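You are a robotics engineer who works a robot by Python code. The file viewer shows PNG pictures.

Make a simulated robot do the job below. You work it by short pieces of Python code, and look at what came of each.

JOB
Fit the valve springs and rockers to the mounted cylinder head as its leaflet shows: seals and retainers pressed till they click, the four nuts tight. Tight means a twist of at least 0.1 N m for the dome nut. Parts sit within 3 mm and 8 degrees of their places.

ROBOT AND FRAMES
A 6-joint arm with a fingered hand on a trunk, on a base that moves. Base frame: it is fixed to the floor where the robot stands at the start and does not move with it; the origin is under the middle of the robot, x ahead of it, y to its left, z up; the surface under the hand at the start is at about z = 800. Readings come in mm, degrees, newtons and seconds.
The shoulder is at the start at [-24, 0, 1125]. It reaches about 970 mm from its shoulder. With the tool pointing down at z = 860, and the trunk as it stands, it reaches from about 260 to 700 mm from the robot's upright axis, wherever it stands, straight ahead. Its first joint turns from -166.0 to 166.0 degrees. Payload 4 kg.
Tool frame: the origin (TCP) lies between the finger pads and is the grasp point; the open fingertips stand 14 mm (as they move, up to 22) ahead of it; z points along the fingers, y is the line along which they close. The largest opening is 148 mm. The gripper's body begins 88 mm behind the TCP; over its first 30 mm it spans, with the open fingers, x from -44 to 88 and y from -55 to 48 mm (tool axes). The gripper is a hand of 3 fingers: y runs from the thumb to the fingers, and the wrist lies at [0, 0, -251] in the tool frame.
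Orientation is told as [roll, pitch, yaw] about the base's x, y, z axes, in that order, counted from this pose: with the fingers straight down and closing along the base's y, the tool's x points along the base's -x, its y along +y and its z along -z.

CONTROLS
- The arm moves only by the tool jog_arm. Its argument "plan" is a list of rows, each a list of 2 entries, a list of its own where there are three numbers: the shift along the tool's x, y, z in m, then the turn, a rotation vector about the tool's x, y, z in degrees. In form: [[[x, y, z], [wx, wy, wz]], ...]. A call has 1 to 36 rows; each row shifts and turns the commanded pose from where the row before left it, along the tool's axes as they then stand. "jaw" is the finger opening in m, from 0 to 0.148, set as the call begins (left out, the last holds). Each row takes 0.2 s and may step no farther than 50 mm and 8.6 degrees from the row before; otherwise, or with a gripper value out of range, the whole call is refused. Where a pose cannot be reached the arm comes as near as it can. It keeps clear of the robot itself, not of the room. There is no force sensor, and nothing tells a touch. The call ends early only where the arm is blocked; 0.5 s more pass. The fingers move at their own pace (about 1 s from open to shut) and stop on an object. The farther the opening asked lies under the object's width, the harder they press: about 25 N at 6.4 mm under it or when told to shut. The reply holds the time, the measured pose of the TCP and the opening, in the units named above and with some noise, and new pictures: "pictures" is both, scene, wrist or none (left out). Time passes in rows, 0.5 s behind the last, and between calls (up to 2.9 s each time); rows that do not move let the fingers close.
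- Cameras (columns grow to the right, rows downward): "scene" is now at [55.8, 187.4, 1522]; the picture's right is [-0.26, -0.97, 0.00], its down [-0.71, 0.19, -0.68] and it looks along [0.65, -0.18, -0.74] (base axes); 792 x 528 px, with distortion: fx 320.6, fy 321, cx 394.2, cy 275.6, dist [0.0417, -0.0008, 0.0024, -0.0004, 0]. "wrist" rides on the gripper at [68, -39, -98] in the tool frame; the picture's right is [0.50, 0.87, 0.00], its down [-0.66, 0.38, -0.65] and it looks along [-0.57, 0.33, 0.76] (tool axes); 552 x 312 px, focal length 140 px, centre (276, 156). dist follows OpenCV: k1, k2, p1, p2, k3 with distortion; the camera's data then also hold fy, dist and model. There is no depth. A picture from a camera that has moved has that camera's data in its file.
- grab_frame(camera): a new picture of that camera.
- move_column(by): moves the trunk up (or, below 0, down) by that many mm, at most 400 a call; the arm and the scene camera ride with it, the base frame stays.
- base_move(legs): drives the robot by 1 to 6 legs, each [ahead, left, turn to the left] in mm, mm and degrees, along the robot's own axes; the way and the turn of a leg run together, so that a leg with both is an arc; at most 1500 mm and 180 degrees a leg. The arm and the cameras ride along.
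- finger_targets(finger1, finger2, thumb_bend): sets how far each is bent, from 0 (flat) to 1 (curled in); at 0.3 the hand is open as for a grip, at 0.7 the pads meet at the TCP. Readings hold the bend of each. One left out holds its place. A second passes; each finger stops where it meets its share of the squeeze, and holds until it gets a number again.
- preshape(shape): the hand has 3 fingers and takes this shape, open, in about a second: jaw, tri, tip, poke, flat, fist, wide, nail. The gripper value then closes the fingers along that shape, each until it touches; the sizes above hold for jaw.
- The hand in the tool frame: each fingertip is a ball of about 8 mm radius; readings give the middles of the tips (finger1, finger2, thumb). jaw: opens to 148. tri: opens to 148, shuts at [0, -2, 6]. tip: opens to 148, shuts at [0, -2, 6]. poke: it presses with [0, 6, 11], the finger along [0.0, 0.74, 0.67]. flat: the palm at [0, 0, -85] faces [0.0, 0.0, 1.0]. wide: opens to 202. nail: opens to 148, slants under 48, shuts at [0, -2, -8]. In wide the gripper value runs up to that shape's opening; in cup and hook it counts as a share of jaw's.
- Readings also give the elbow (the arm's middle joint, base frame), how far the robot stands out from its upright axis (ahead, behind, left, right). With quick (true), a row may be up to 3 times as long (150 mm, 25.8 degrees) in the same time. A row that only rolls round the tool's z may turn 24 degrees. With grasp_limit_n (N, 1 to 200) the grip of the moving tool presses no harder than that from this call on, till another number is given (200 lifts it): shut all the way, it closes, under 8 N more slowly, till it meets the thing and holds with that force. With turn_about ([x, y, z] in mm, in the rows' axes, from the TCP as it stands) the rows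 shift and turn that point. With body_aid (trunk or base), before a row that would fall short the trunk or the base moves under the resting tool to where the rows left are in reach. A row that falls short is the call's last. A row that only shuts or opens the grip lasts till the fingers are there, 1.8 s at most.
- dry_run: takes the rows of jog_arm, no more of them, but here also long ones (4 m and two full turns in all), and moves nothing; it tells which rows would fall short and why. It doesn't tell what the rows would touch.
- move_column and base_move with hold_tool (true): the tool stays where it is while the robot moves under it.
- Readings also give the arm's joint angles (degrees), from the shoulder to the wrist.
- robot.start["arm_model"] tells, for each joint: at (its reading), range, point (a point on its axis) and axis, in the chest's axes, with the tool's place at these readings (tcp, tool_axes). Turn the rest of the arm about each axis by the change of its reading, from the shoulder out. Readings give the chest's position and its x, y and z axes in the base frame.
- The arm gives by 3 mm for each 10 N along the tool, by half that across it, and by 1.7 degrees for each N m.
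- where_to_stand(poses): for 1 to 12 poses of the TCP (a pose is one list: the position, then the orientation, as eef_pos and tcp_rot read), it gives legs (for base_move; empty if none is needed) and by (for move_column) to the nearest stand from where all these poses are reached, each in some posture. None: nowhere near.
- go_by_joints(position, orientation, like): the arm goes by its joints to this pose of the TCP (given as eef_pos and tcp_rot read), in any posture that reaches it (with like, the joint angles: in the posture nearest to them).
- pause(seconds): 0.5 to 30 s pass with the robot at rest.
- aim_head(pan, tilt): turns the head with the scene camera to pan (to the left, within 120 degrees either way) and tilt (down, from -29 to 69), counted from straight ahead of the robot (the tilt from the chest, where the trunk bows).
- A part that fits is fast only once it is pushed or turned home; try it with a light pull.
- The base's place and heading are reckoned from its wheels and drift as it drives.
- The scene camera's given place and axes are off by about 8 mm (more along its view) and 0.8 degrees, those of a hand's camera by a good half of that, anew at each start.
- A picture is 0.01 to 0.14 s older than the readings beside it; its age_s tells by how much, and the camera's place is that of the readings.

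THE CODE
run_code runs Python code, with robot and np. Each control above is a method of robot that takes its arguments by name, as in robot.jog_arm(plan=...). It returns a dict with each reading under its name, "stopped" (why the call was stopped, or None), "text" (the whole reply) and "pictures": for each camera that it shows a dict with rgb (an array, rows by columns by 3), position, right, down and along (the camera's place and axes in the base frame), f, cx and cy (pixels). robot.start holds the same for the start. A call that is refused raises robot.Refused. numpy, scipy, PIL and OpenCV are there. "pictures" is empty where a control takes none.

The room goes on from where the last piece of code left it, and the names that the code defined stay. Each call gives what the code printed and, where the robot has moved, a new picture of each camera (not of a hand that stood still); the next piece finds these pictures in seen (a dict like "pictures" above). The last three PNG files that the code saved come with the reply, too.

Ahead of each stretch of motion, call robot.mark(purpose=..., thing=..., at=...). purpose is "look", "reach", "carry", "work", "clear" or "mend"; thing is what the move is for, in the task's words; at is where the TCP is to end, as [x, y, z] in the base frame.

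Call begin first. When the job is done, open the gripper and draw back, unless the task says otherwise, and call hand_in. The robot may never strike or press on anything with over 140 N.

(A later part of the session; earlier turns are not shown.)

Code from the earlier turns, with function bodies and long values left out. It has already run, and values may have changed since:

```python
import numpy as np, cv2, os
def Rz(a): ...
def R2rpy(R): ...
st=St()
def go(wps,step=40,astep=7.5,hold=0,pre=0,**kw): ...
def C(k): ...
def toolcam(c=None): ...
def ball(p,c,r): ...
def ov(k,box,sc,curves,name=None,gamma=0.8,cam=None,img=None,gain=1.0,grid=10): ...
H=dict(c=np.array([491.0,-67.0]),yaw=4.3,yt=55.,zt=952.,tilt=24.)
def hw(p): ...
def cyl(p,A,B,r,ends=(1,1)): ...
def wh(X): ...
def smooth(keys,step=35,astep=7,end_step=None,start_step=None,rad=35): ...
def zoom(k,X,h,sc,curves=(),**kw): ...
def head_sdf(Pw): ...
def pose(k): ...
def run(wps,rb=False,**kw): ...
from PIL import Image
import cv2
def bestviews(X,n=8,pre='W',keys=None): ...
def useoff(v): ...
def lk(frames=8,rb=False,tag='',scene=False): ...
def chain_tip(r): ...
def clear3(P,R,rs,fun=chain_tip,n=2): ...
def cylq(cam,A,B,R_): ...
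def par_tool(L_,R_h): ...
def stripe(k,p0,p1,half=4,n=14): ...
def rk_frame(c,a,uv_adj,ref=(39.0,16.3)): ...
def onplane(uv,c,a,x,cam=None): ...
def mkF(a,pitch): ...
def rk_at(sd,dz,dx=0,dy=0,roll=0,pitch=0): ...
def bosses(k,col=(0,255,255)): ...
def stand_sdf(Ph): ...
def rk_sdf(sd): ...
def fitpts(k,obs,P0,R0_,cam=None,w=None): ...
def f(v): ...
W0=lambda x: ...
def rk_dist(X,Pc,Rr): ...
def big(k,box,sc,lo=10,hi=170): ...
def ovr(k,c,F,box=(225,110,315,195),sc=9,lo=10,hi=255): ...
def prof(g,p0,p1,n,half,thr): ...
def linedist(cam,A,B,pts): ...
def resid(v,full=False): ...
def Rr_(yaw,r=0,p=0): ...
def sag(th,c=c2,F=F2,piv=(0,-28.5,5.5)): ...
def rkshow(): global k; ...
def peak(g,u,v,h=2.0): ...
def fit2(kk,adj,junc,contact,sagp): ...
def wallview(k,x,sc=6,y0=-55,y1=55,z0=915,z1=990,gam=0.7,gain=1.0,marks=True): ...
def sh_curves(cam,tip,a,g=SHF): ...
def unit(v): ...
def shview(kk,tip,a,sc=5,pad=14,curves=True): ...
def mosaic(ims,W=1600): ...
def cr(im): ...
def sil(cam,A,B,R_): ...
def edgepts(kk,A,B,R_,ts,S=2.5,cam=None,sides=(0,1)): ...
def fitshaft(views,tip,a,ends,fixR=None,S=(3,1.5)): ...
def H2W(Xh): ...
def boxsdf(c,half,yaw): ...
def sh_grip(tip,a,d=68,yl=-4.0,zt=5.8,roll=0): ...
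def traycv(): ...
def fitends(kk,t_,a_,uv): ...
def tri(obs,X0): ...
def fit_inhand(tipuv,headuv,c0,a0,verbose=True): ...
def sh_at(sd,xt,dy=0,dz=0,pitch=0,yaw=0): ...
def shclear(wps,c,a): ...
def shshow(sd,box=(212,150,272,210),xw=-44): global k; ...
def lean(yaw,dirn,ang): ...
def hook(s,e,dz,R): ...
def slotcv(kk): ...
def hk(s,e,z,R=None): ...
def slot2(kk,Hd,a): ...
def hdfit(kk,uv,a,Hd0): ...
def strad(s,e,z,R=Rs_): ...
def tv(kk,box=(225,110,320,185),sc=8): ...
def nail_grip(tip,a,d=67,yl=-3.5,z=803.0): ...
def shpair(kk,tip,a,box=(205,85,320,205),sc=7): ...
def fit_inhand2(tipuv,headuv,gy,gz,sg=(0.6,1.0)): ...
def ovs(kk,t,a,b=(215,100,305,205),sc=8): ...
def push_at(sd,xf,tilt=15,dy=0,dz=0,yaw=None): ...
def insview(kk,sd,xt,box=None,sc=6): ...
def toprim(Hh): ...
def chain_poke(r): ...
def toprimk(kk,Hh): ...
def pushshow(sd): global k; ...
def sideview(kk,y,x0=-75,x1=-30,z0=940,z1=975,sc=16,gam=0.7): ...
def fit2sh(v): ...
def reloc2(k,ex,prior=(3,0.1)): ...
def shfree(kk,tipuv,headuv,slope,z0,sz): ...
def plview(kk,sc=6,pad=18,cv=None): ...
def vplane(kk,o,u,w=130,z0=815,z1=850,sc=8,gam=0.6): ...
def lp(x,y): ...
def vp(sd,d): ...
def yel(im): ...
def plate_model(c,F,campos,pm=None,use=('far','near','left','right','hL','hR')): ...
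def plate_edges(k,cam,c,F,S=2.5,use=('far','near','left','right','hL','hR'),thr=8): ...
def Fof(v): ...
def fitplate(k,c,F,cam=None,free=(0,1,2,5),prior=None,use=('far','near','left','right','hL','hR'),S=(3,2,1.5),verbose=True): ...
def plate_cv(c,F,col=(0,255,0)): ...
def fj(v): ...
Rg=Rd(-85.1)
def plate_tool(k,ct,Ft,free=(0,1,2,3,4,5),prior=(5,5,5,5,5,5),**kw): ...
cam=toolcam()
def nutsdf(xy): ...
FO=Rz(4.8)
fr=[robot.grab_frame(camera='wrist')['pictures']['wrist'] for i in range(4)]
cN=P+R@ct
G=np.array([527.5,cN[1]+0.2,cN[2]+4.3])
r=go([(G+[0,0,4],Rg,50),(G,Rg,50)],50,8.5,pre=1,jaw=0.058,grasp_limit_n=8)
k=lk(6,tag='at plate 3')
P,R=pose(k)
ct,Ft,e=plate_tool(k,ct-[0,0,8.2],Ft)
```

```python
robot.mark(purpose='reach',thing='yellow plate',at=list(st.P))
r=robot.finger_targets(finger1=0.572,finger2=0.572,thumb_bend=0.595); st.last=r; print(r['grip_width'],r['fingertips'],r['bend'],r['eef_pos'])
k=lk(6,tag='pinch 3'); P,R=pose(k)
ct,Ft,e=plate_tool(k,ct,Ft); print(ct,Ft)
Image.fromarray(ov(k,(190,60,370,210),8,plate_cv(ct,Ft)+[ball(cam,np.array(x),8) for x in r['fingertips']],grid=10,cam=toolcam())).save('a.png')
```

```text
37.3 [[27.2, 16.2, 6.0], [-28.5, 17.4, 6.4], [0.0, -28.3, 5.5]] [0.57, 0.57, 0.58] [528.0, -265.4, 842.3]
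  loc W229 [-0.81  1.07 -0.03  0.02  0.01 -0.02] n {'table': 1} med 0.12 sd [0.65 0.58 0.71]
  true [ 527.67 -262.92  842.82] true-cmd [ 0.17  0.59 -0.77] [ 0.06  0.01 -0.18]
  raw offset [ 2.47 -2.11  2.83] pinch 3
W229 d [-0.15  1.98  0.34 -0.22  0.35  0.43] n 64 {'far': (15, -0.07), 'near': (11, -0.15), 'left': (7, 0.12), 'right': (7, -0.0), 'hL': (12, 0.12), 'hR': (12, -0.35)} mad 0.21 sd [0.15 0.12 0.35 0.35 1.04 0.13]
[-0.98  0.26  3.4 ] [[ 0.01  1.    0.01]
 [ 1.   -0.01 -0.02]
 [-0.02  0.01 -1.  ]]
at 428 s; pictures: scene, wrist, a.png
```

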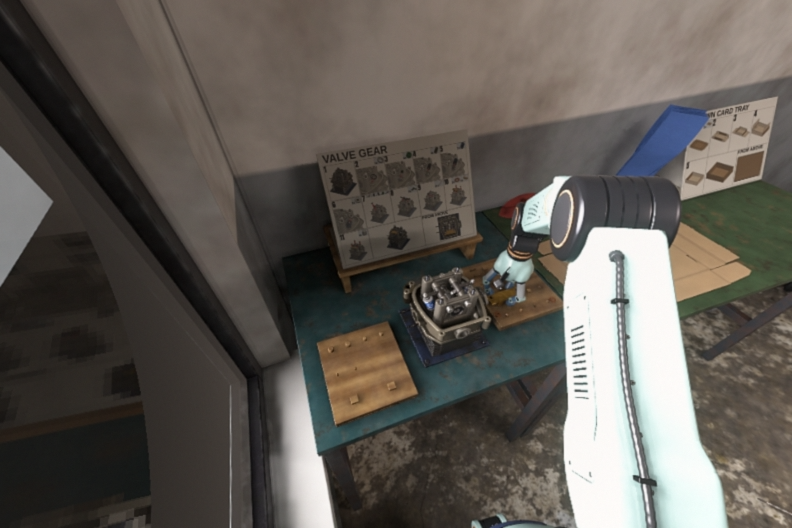

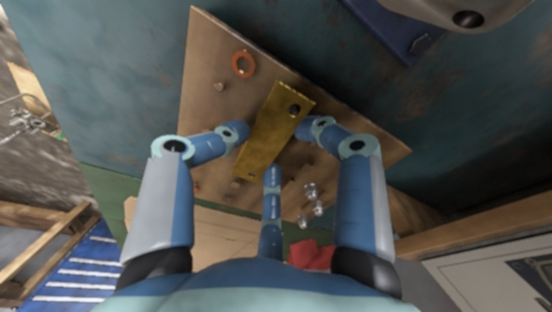

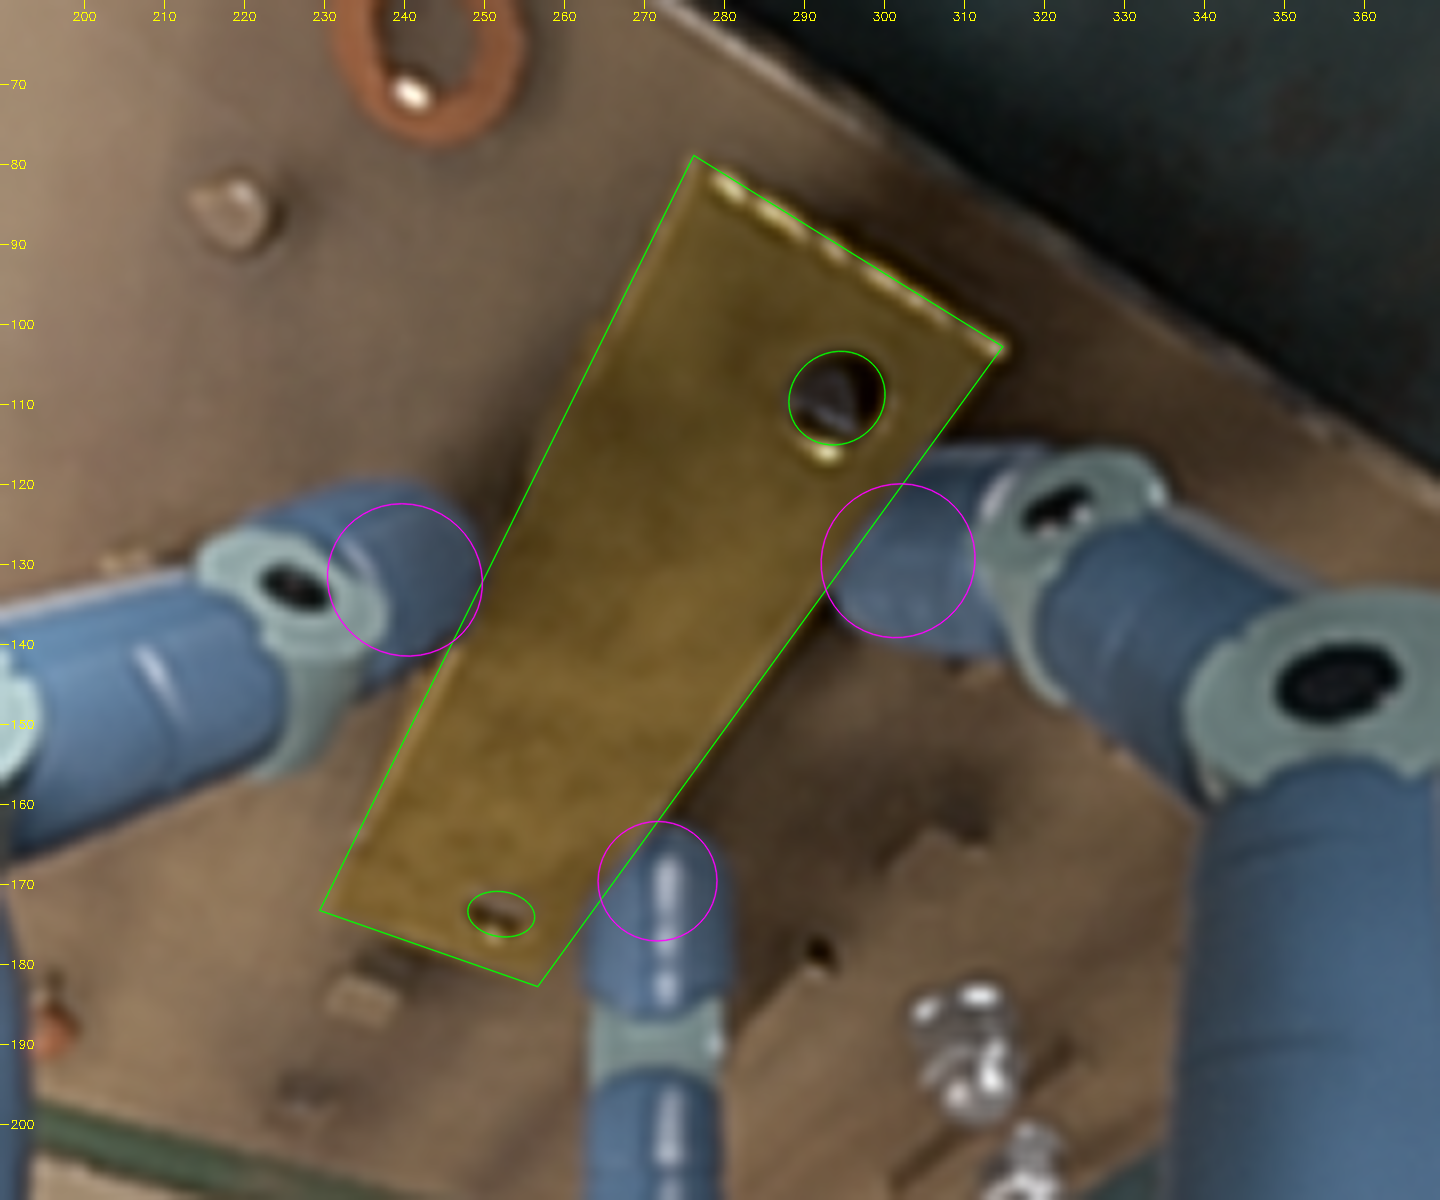

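```python
robot.mark(purpose='carry',thing='yellow plate',at=list(hw([-37,0,981])))
r=go([(st.P+[0,0,3],Rg,50),(st.P+[0,0,7],Rg,50)],50,8.5); print(r['grip_width'],r['fingertips'],r['bend'])
k=lk(6,tag='plate lift 3'); P,R=pose(k)
ct,Ft,e=plate_tool(k,ct,Ft,S=(5,3,2,1.5)); print(ct,Ft)
Image.fromarray(ov(k,(190,60,370,210),8,plate_cv(ct,Ft)+[ball(cam,np.array(x),8) for x in r['fingertips']],grid=10,cam=toolcam())).save('a.png')
```

```text
t 428.6 pos [529.1, -264.4, 849.5] rot [0.0, 0.1, -85.2] w 37.3 stop None | err [ 1.6  -0.9  -1.08] aerr [ 0.1   0.01 -0.1 ] | q [25.7, 49.2, 0.0, 76.1, 4.5, 47.9, -33.2]
37.3 [[27.2, 16.2, 6.0], [-28.2, 15.9, 6.2], [-0.1, -29.1, 7.4]] [0.57, 0.57, 0.6]
  loc W230 [-0.22  0.72 -0.31  0.02 -0.   -0.01] n {'table': 1} med 0.09 sd [0.64 0.58 0.73]
  true [ 527.35 -262.62  849.25] true-cmd [-0.15  0.89 -1.33] [-0.02 -0.03 -0.07]
  raw offset [ 2.15 -1.81  2.27] plate lift 3
W230 d [ 0.56  0.15  2.09 -6.22  1.51 -0.18] n 64 {'far': (16, -0.03), 'near': (10, -0.11), 'left': (7, 0.16), 'right': (7, -0.02), 'hL': (12, 0.27), 'hR': (12, -0.05)} mad 0.18 sd [0.13 0.11 0.36 0.41 1.   0.13]
[-0.43  0.4   5.5 ] [[ 0.    0.99  0.12]
 [ 1.   -0.    0.  ]
 [ 0.    0.12 -0.99]]
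at 429 s; pictures: scene, wrist, a.png
```

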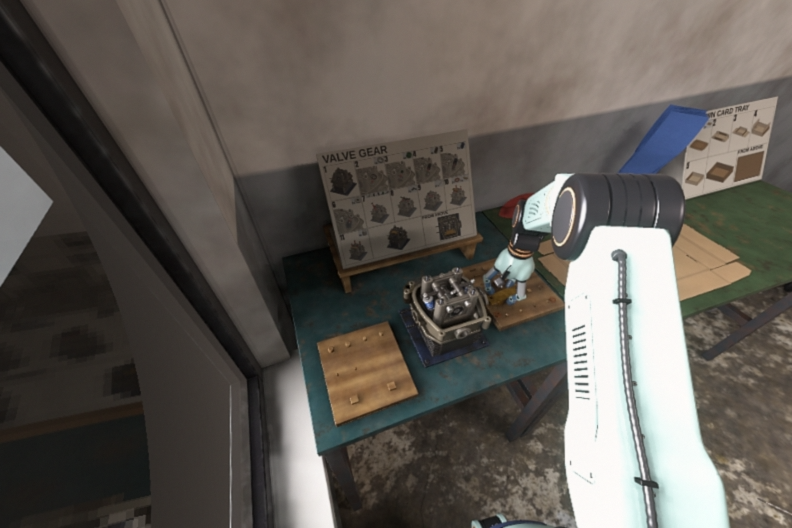

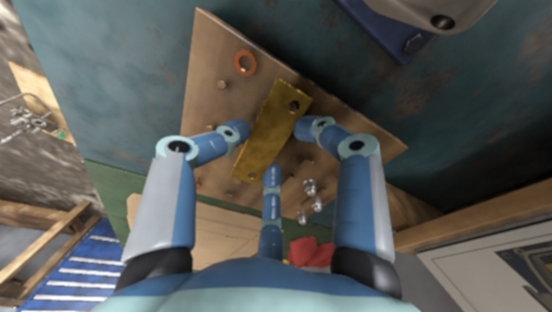

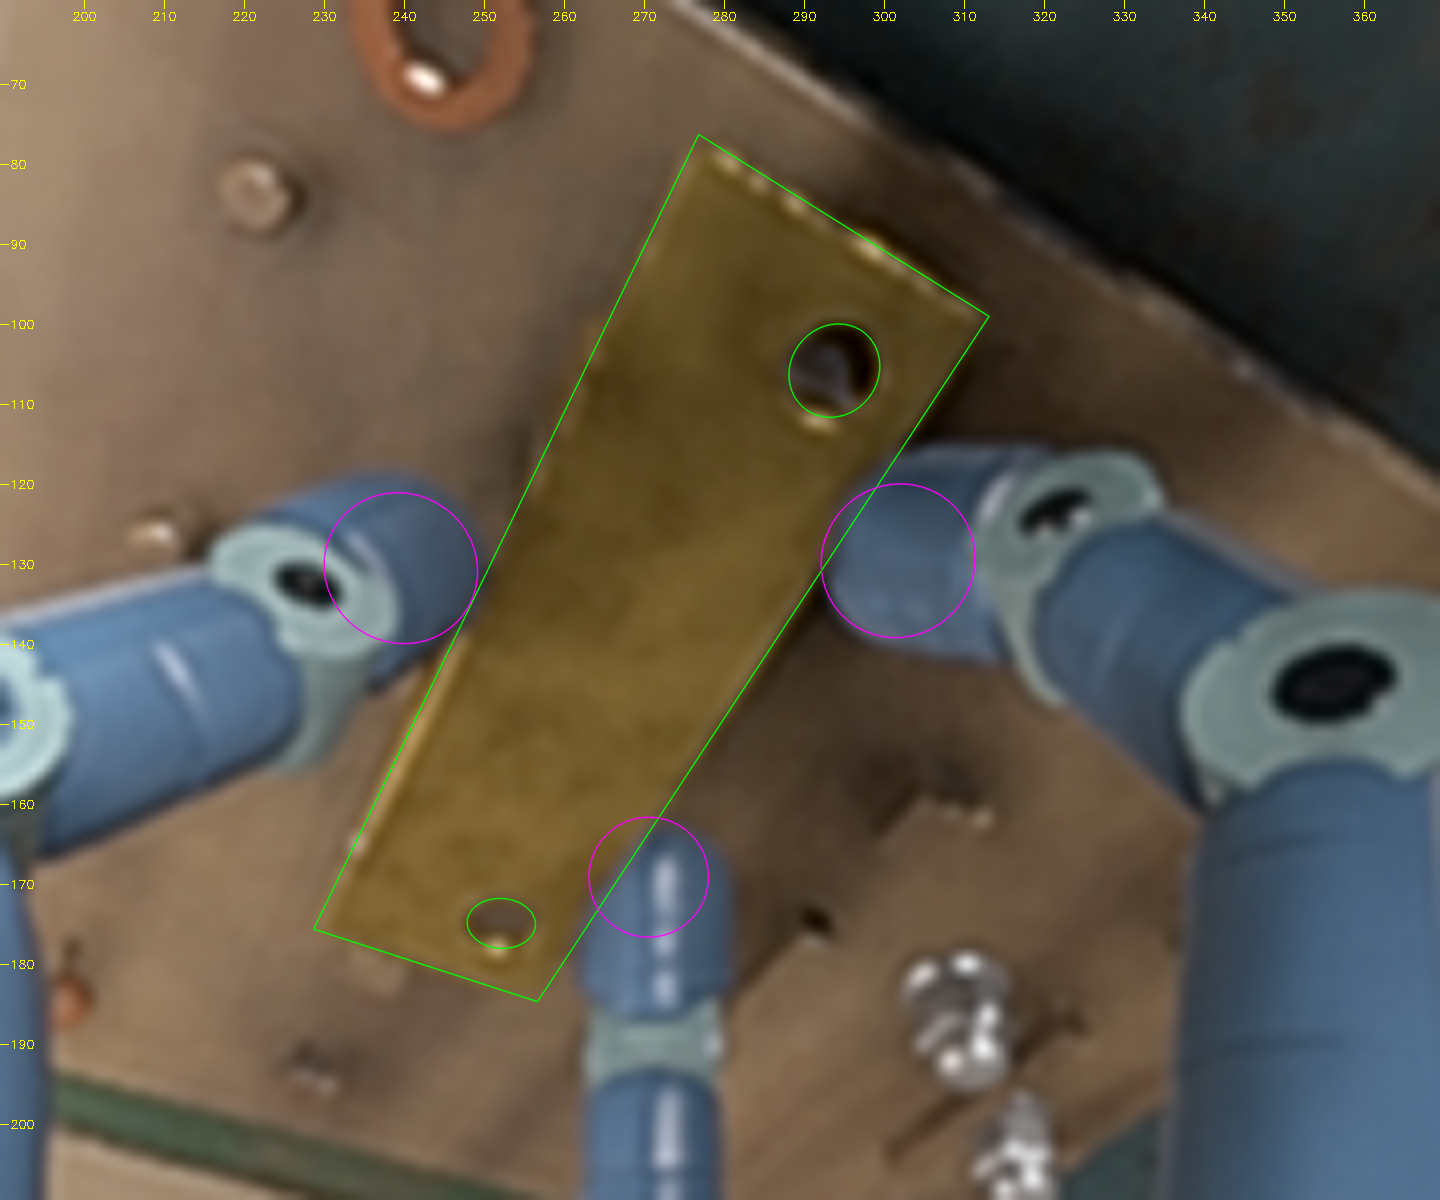

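```python
robot.mark(purpose='mend',thing='yellow plate',at=list(st.P-[0,0,6]))
r=go([(st.P-[0,0,3],Rg,50),(st.P-[0,0,6],Rg,50)],50,8.5); print(r['grip_width'],r['fingertips'],r['bend'])
r=robot.finger_targets(finger1=0.6,finger2=0.6,thumb_bend=0.595); st.last=r; print(r['grip_width'],r['fingertips'],r['bend'],r['eef_pos'])
k=lk(6,tag='pinch 4'); P,R=pose(k)
ct,Ft,e=plate_tool(k,np.array([-0.8,-1.5,3.8]),R.T@FO,S=(4,3,2,1.5)); print(ct,Ft)
Image.fromarray(ov(k,(190,60,370,210),8,plate_cv(ct,Ft)+[ball(cam,np.array(x),8) for x in r['fingertips']],grid=10,cam=toolcam())).save('a.png')
```

```text
t 429.5 pos [527.8, -265.5, 842.9] rot [0.0, 0.1, -85.3] w 36.5 stop None | err [ 0.3  -2.   -1.68] aerr [ 0.1   0.01 -0.2 ] | q [25.7, 49.8, 0.0, 75.9, 4.5, 47.5, -33.2]
36.5 [[28.1, 16.4, 5.0], [-27.0, 16.8, 6.0], [-0.3, -27.3, 6.5]] [0.57, 0.57, 0.61]
35.2 [[23.4, 14.7, 5.4], [-22.8, 14.0, 5.8], [0.3, -30.0, 7.0]] [0.6, 0.6, 0.59] [528.1, -265.5, 842.7]
  loc W231 [-0.44  0.98 -0.31  0.02  0.   -0.02] n {'table': 1} med 0.11 sd [0.65 0.58 0.71]
  true [ 528.16 -262.82  843.85] true-cmd [ 0.66  0.68 -0.73] [ 0.06 -0.01 -0.2 ]
  raw offset [ 2.96 -2.02  2.87] pinch 4
W231 d [-0.19 -0.9  -0.18 -0.08 -1.53 -0.64] n 67 {'far': (17, -0.02), 'near': (12, -0.05), 'left': (7, 0.11), 'right': (7, -0.1), 'hL': (12, 0.11), 'hR': (12, -0.07)} mad 0.15 sd [0.14 0.1  0.31 0.3  0.98 0.11]
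[-0.99 -2.4   3.62] [[-0.01  1.    0.  ]
 [ 1.    0.01 -0.03]
 [-0.03  0.   -1.  ]]
at 431 s; pictures: scene, wrist, a.png
```

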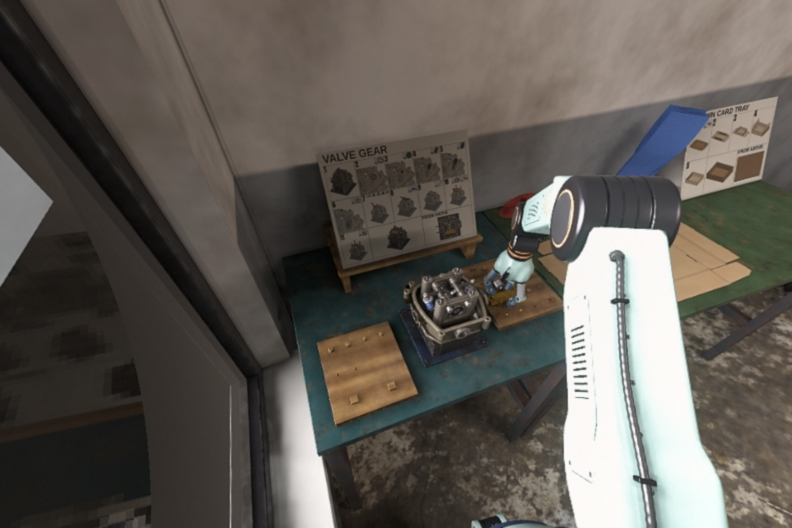

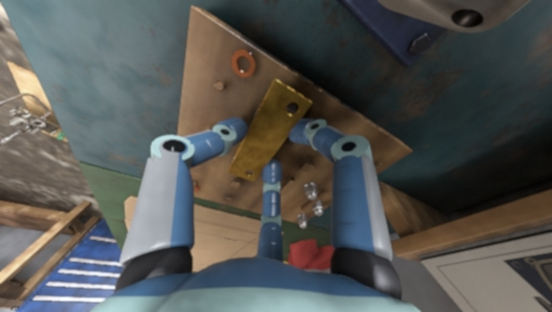

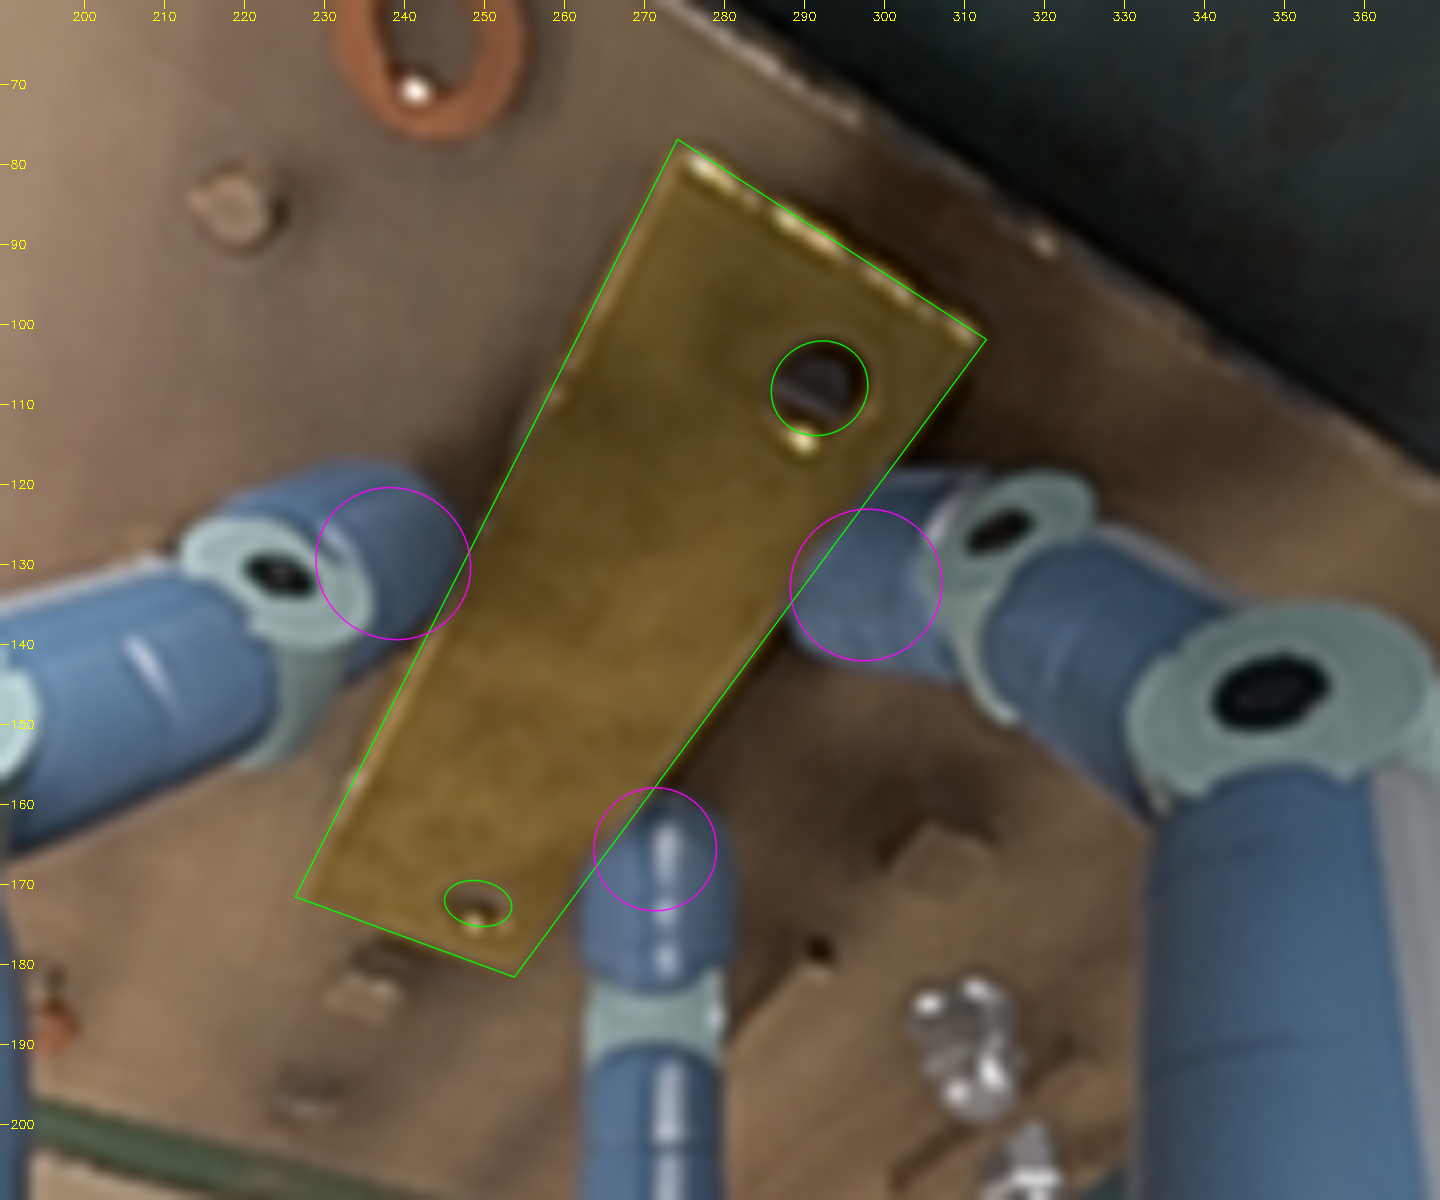

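```python
robot.mark(purpose='carry',thing='yellow plate',at=list(hw([-35,0,981])))
r=go([(st.P+[0,0,3],Rg,50),(st.P+[0,0,7],Rg,50),(st.P+[0,0,12],Rg,50)],50,8.5); print(r['grip_width'],r['fingertips'],r['bend'])
k=lk(6,tag='plate lift 4'); P,R=pose(k)
ct,Ft,e=plate_tool(k,ct,Ft,S=(5,3,2,1.5)); print(ct,Ft)
Image.fromarray(ov(k,(190,60,370,210),8,plate_cv(ct,Ft)+[ball(cam,np.array(x),8) for x in r['fingertips']],grid=10,cam=toolcam())).save('a.png')
```

```text
t 431.9 pos [528.5, -265.4, 856.6] rot [0.0, 0.1, -85.3] w 34.5 stop None | err [ 1.   -1.9   0.02] aerr [ 0.1   0.01 -0.2 ] | q [25.7, 48.4, 0.0, 76.4, 4.4, 48.5, -33.2]
34.5 [[23.2, 10.7, 5.9], [-23.3, 10.9, 4.5], [-0.1, -33.1, 5.4]] [0.61, 0.61, 0.57]
  loc W232 [-0.75  0.26  0.44 -0.    0.02 -0.01] n {'table': 1} med 0.06 sd [0.63 0.58 0.74]
  true [ 527.14 -262.09  856.19] true-cmd [-0.36  1.41 -0.4 ] [ 0.02  0.07 -0.17]
  raw offset [ 1.94 -1.29  3.2 ] plate lift 4
W232 d [-0.17 -2.06 -0.71  0.28  1.42  0.16] n 63 {'far': (14, -0.04), 'near': (11, 0.03), 'left': (7, -0.02), 'right': (7, -0.17), 'hL': (12, 0.25), 'hR': (12, -0.13)} mad 0.19 sd [0.14 0.1  0.33 0.32 1.12 0.12]
[-1.16 -4.46  2.91] [[-0.01  1.   -0.  ]
 [ 1.    0.01 -0.  ]
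 [-0.   -0.   -1.  ]]
at 432 s; pictures: scene, wrist, a.png
```

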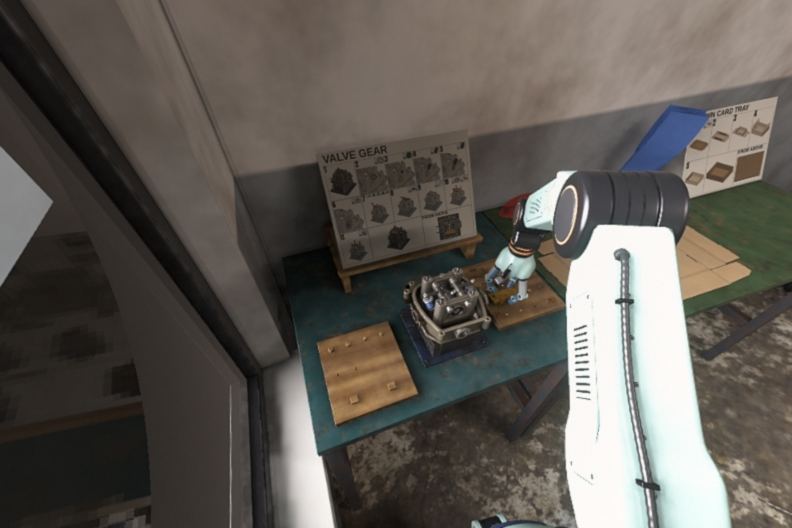

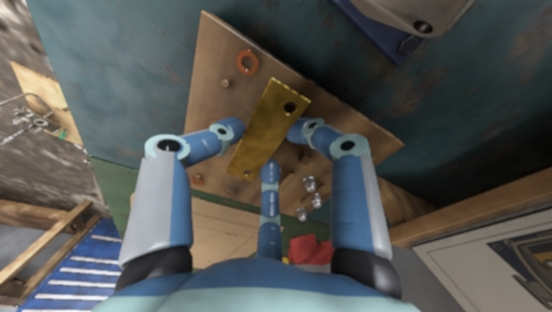

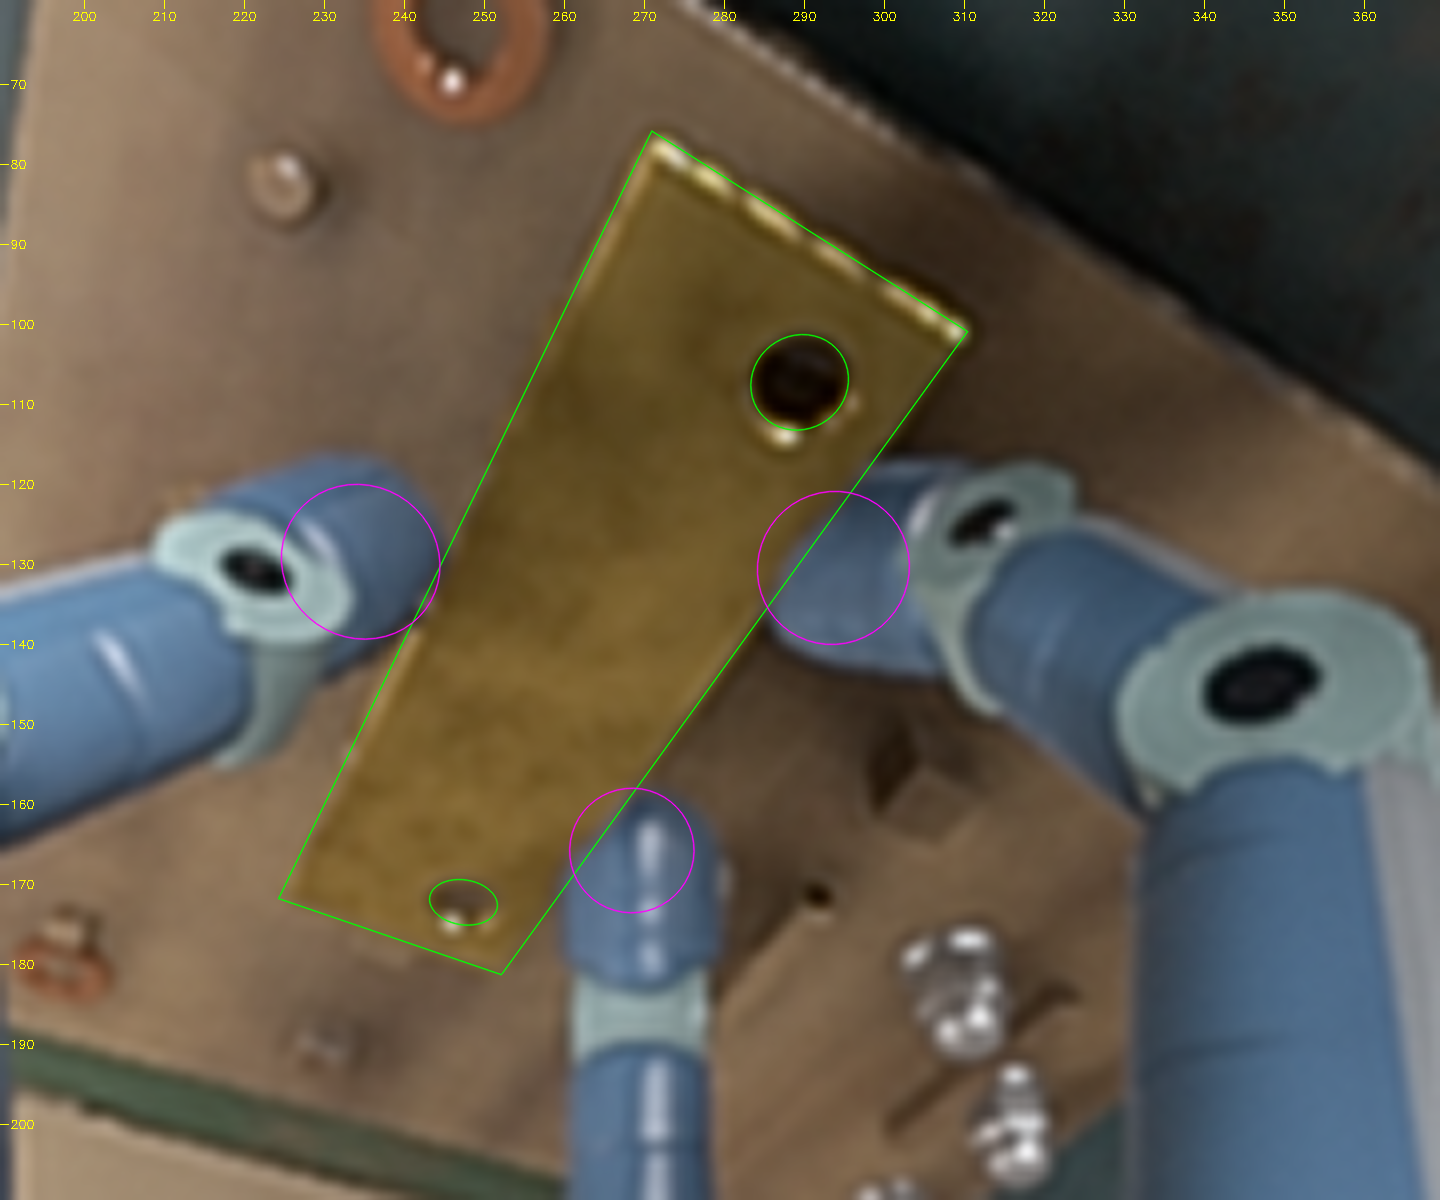

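```python
r=go([(st.P+[0,0,5],Rg,50),(st.P+[0,0,12],Rg,50),(st.P+[0,0,21],Rg,50),(st.P+[0,0,30],Rg,50)],50,8.5); print(r['grip_width'],r['fingertips'],r['bend'])
k=lk(6,tag='plate lift 5'); P,R=pose(k)
ct,Ft,e=plate_tool(k,ct,Ft,S=(4,3,2,1.5)); print(ct,Ft)
Image.fromarray(ov(k,(190,60,370,210),8,plate_cv(ct,Ft)+[ball(cam,np.array(x),8) for x in r['fingertips']],grid=10,cam=toolcam())).save('a.png')
```

```text
t 433.1 pos [528.3, -265.6, 885.0] rot [0.0, 0.1, -85.3] w 34.5 stop None | err [ 0.8  -2.1  -1.58] aerr [ 0.1   0.01 -0.2 ] | q [25.9, 45.6, 0.0, 76.4, 4.3, 51.2, -33.1]
34.5 [[23.2, 10.7, 5.9], [-23.3, 10.9, 4.5], [-0.1, -33.1, 5.4]] [0.61, 0.61, 0.57]
  loc W233 [-0.79  1.16 -1.81  0.03  0.05 -0.03] n {'table': 3, 'leaf': 1} med 0.75 sd [0.51 0.37 0.44]
  true [ 526.72 -262.91  885.58] true-cmd [-0.78  0.6  -1.01] [-0.05 -0.01 -0.18]
  raw offset [ 1.52 -2.1   2.59] plate lift 5
W233 d [-0.01 -0.03 -0.11  0.26 -0.6   0.06] n 61 {'far': (13, -0.11), 'near': (10, -0.03), 'left': (7, -0.01), 'right': (7, -0.11), 'hL': (12, -0.01), 'hR': (12, -0.21)} mad 0.12 sd [0.14 0.1  0.31 0.29 0.98 0.12]
[-1.17 -4.48  2.81] [[-0.01  1.   -0.01]
 [ 1.    0.01 -0.01]
 [-0.01 -0.01 -1.  ]]
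at 433 s; pictures: scene, wrist, a.png
```

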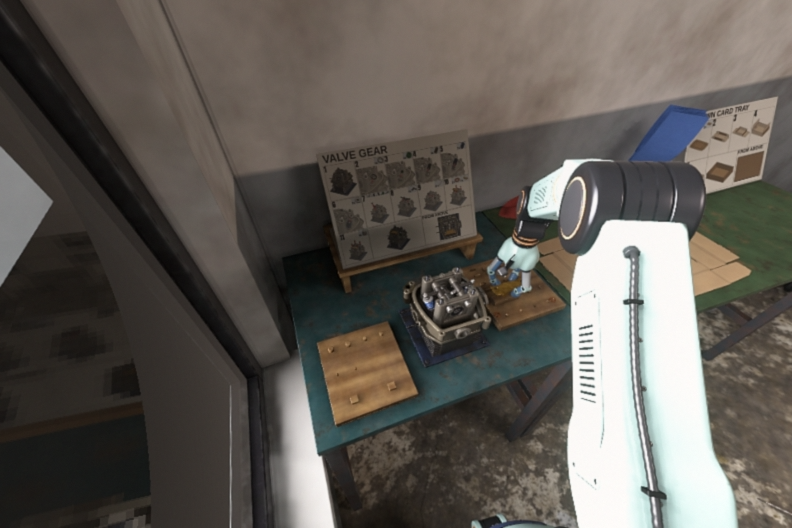

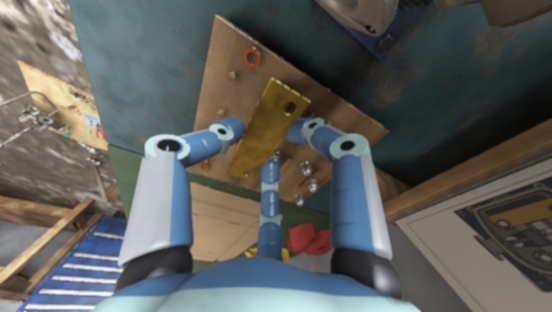

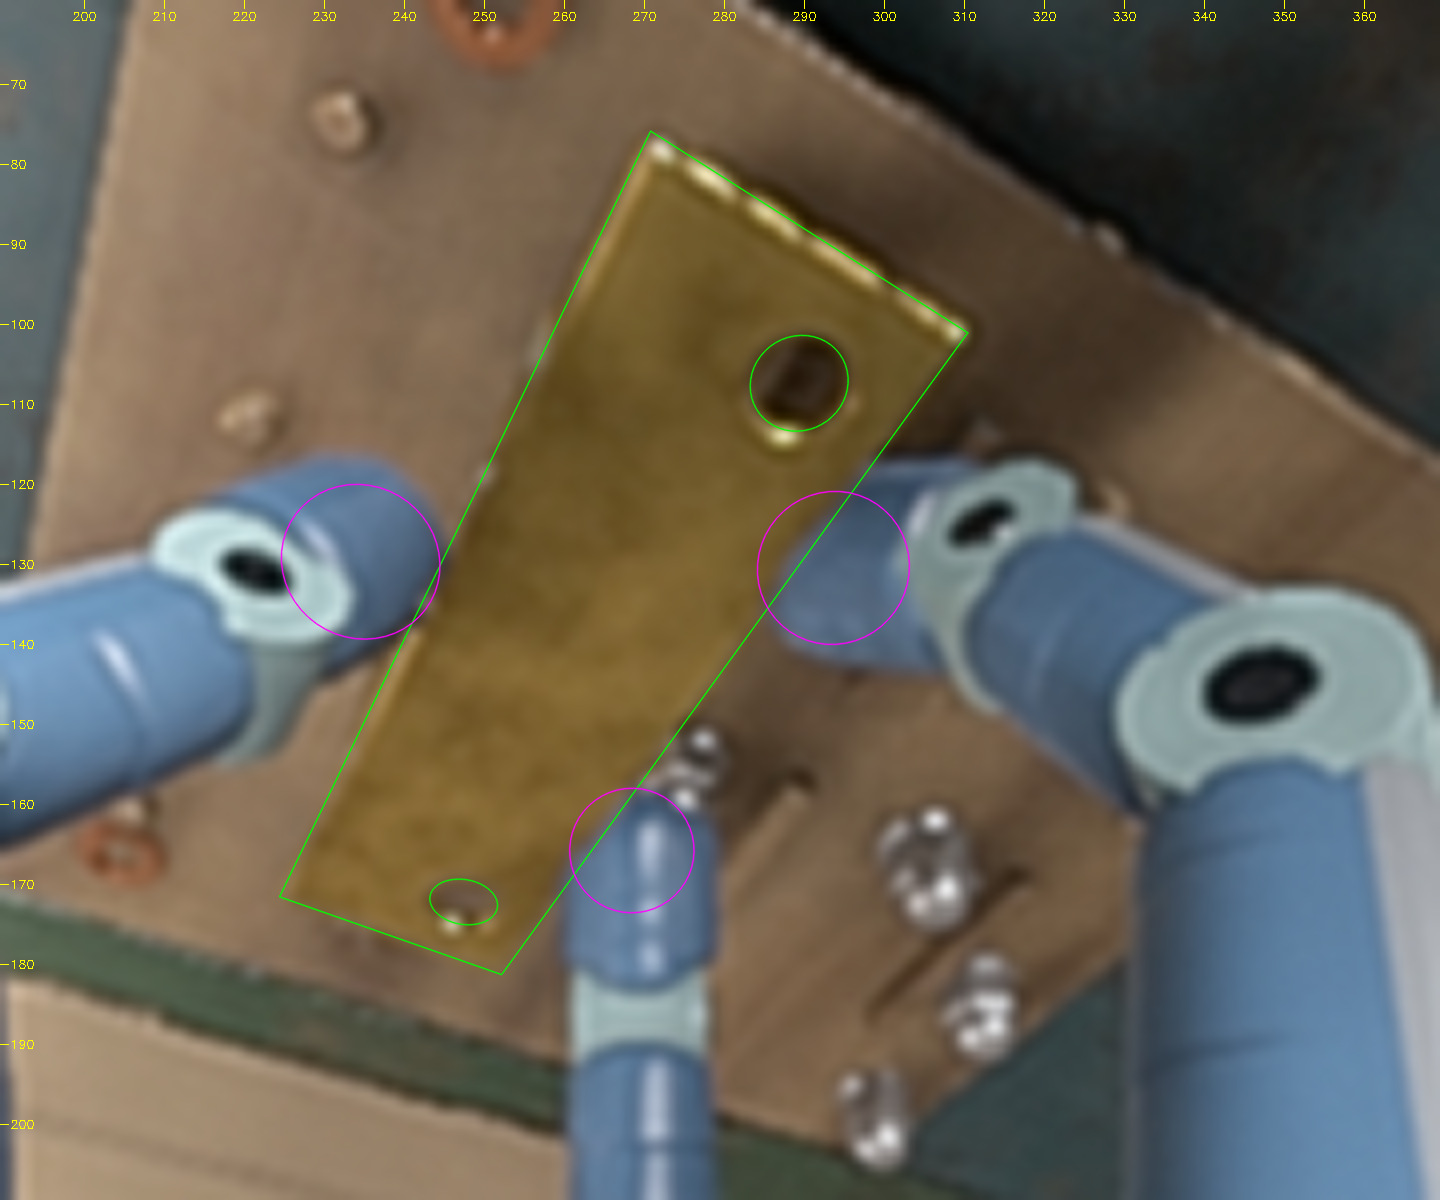

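```python
def tool_for_plate(cH,ct,Ft,yaw=0):
    F=Rz(H['yaw']+yaw); R=F@Ft.T; return hw(cH)-R@ct,R
def lvl(Ft):
    a=np.arctan2(Ft[0,0]-Ft[1,1],Ft[1,0]+Ft[0,1]); return np.array([[np.sin(a),np.cos(a),0],[np.cos(a),-np.sin(a),0],[0,0,-1]])
FtL=lvl(Ft); print(FtL.round(4))
useoff([1.8,-1.8,1.5])
T,RT=tool_for_plate([-37.3,0,988.5],ct,FtL); print(T,R2rpy(RT))
keys=[(np.array([515,-258,1003.]),None),(T+[0,-20,18],RT),(T,RT)]
wps=smooth(keys,26,7,end_step=5,start_step=8,rad=60)
def plate_pts(ct,Ft):
    g=[[u,v,-2] for u in(-21.5,-5,10.4) for v in np.arange(-52,53,13)]+[[-21.5,v,-19] for v in(-30,-16,16,30)]
    return np.array(g)@Ft.T+ct
PP=plate_pts(ct,FtL)
for w in wps:
    D=head_sdf(w[0]+PP@w[1].T); print(w[0],min((round(float(v.min()),1),k_) for k_,v in D.items()),clear3(w[0],w[1],(26,26,33),chain_tip,1))
```

```text
[[-0.01  1.    0.  ]
 [ 1.    0.01  0.  ]
 [ 0.    0.   -1.  ]]
[458.97 -70.25 991.31] [  0.     0.   -84.86]
[ 526.01 -262.22  894.3 ] (36.8, 'flange') [(39.7, 'flange', 'f0l1')]
[ 524.41 -261.61  910.09] (36.1, 'flange') [(45.2, 'flange', 'f0l1')]
[ 522.03 -260.7   933.57] (38.8, 'flange') [(54.8, 'flange', 'f0l2')]
[ 519.23 -258.78  958.05] (52.7, 'flange') [(65.2, 'flange', 'f0l2')]
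[ 514.49 -250.51  980.73] (65.6, 'rkR') [(74.0, 'flange', 'f0l2')]
[ 507.45 -233.54  996.87] (53.6, 'rkR') [(71.1, 'rkR', 'f0l2')]
[ 499.5  -211.43 1004.06] (38.9, 'rkR') [(53.5, 'rkR', 'f0l2')]
[ 491.63 -188.04 1005.63] (29.6, 'rkR') [(34.4, 'rkR', 'f0l2')]
[ 483.8  -164.59 1006.51] (19.2, 'tower') [(22.3, 'rkR', 'f0l2')]
[ 475.97 -141.15 1007.39] (8.1, 'stud') [(24.7, 'stud', 'f0l2')]
[ 468.14 -117.7  1008.27] (14.8, 'tower') [(21.5, 'stud', 'f2l2')]
[ 461.05  -95.53 1008.21] (17.4, 'tower') [(17.9, 'stud', 'f1l2')]
[ 459.01  -81.88 1001.66] (13.8, 'tower') [(12.6, 'stud', 'f1l2')]
[458.97 -74.69 995.3 ] (9.7, 'stud') [(11.3, 'tower', 'f1l2')]
[458.97 -70.25 991.31] (5.6, 'stud') [(8.8, 'tower', 'f0l2')]
at 433 s; pictures: none, as the robot has not moved
```

```python
keys=[(np.array([505,-250,1006.]),None),(T+[0,-22,20],RT),(T,RT)]
wps=smooth(keys,26,7,end_step=5,start_step=8,rad=60)
print(min(min(float(v.min()) for v in head_sdf(w[0]+PP@w[1].T).values()) for w in wps[:-2]))
robot.mark(purpose='carry',thing='yellow plate',at=list(T-[0,0,13]))
r=run(wps)
k=lk(8,tag='plate over studs',scene=True); P,R=pose(k)
ct,Ft,e=plate_tool(k,ct,Ft,S=(3,2,1.5)); print(ct,Ft)
def studcv(k,col=(0,255,255)):
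    out=[]
    for sx in(-1,1):
        for sy in(-1,1):
            out+=[(x,col) for x in cyl(C(k),hw([sx*H['sx'],sy*H['sy'],973]),hw([sx*H['sx'],sy*H['sy'],981]),4)]
    return out
def plate_rep(k,ct,Ft):
    P,R=pose(k); c=P+R@ct; F=R@Ft
    for s in(1,-1): print('  hole',s,wh((c+F@[0,s*40.4,0])[None])[0])
    return c,F
c,F=plate_rep(k,ct,Ft)
Image.fromarray(ov(k,(190,50,390,210),7.5,plate_cv(c,F)+studcv(k),grid=10)).save('a.png')
```

```text
11.681778276392105
t 436.3 pos [462.5, -70.9, 992.8] rot [0.1, -0.3, -84.8] w 34.3 stop None | err [ 3.53 -0.65  1.49] aerr [-0.29 -0.13  0.06] | q [8.6, 19.6, 0.0, 103.9, 1.3, 48.8, -14.5]
  tips [[23.2, 10.7, 5.9], [-23.3, 10.9, 4.5], [-0.1, -33.1, 5.4]] [0.61, 0.61, 0.57]
  loc W234 [-0.44 -0.77 -0.28  0.04  0.03  0.03] n {'rim': 3, 'table': 54, 'leaf': 30} med 0.19 sd [0.24 0.21 0.19]
  true [460.64 -70.05 993.21] true-cmd [1.68 0.2  1.9 ] [-0.13 -0.03  0.15]
  raw offset [ 3.48 -1.6   3.4 ] plate over studs
W234 d [ 0.1  -0.18 -0.44  0.58 -0.84  0.1 ] n 53 {'far': (12, -0.27), 'near': (9, 0.1), 'left': (2, -0.3), 'right': (7, -0.01), 'hL': (12, -0.15), 'hR': (11, -0.3)} mad 0.32 sd [0.21 0.13 0.43 0.39 1.18 0.14]
[-1.07 -4.66  2.36] [[-0.    1.   -0.02]
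 [ 1.    0.   -0.03]
 [-0.03 -0.02 -1.  ]]
  hole 1 [-35.98  40.53 991.45]
  hole -1 [-35.6  -40.26 990.24]
at 436 s; pictures: scene, wrist, a.png
```

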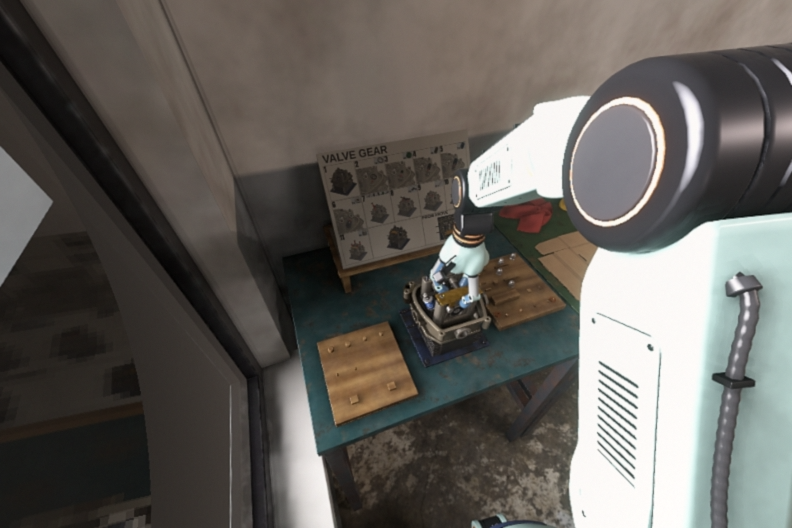

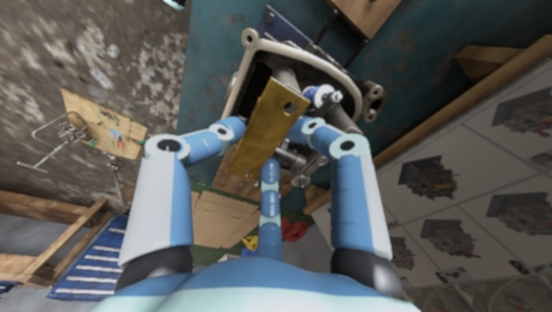

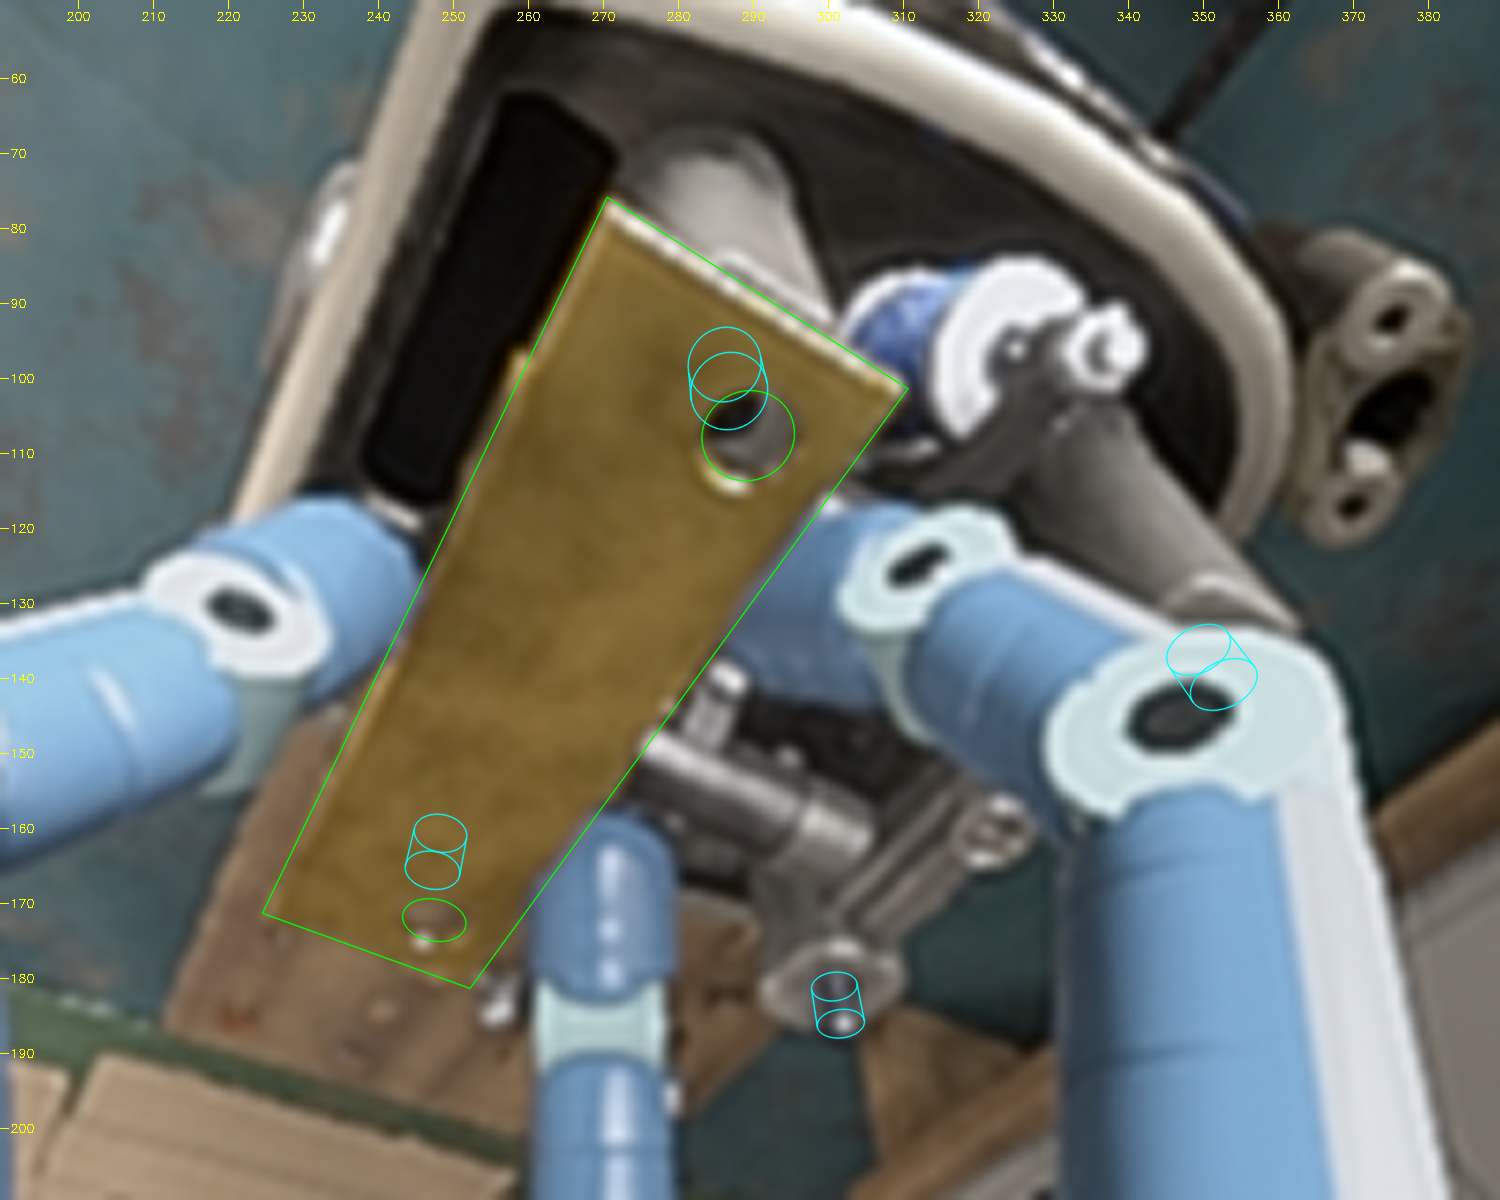

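```python
ims=[]
for sy in(1,-1):
    X=hw([-37.3,sy*40.4,978]); bv=bestviews(X,60)
    sel=[];dirs=[]
    for b in bv:
        d=unit(C(b[1])['position']-X)
        if all(d@q<0.97 for q in dirs): sel.append(b); dirs.append(d)
    print(sel[:12])
    for b in sel[:10]:
        a=zoom(b[1],X,15,10,studcv(b[1])); cv2.putText(a,b[1],(200,290),0,0.6,(0,255,0),2); ims.append(a)
Image.fromarray(mosaic(ims,1500)).save('a.png')
```

```text
[(56, 'W14', 416, 28), (61, 'W112', 264, 134)]
[(59, 'W112', 108, 23), (61, 'W49', 268, 130), (63, 'W14', 253, 145)]
at 436 s; pictures: a.png
```

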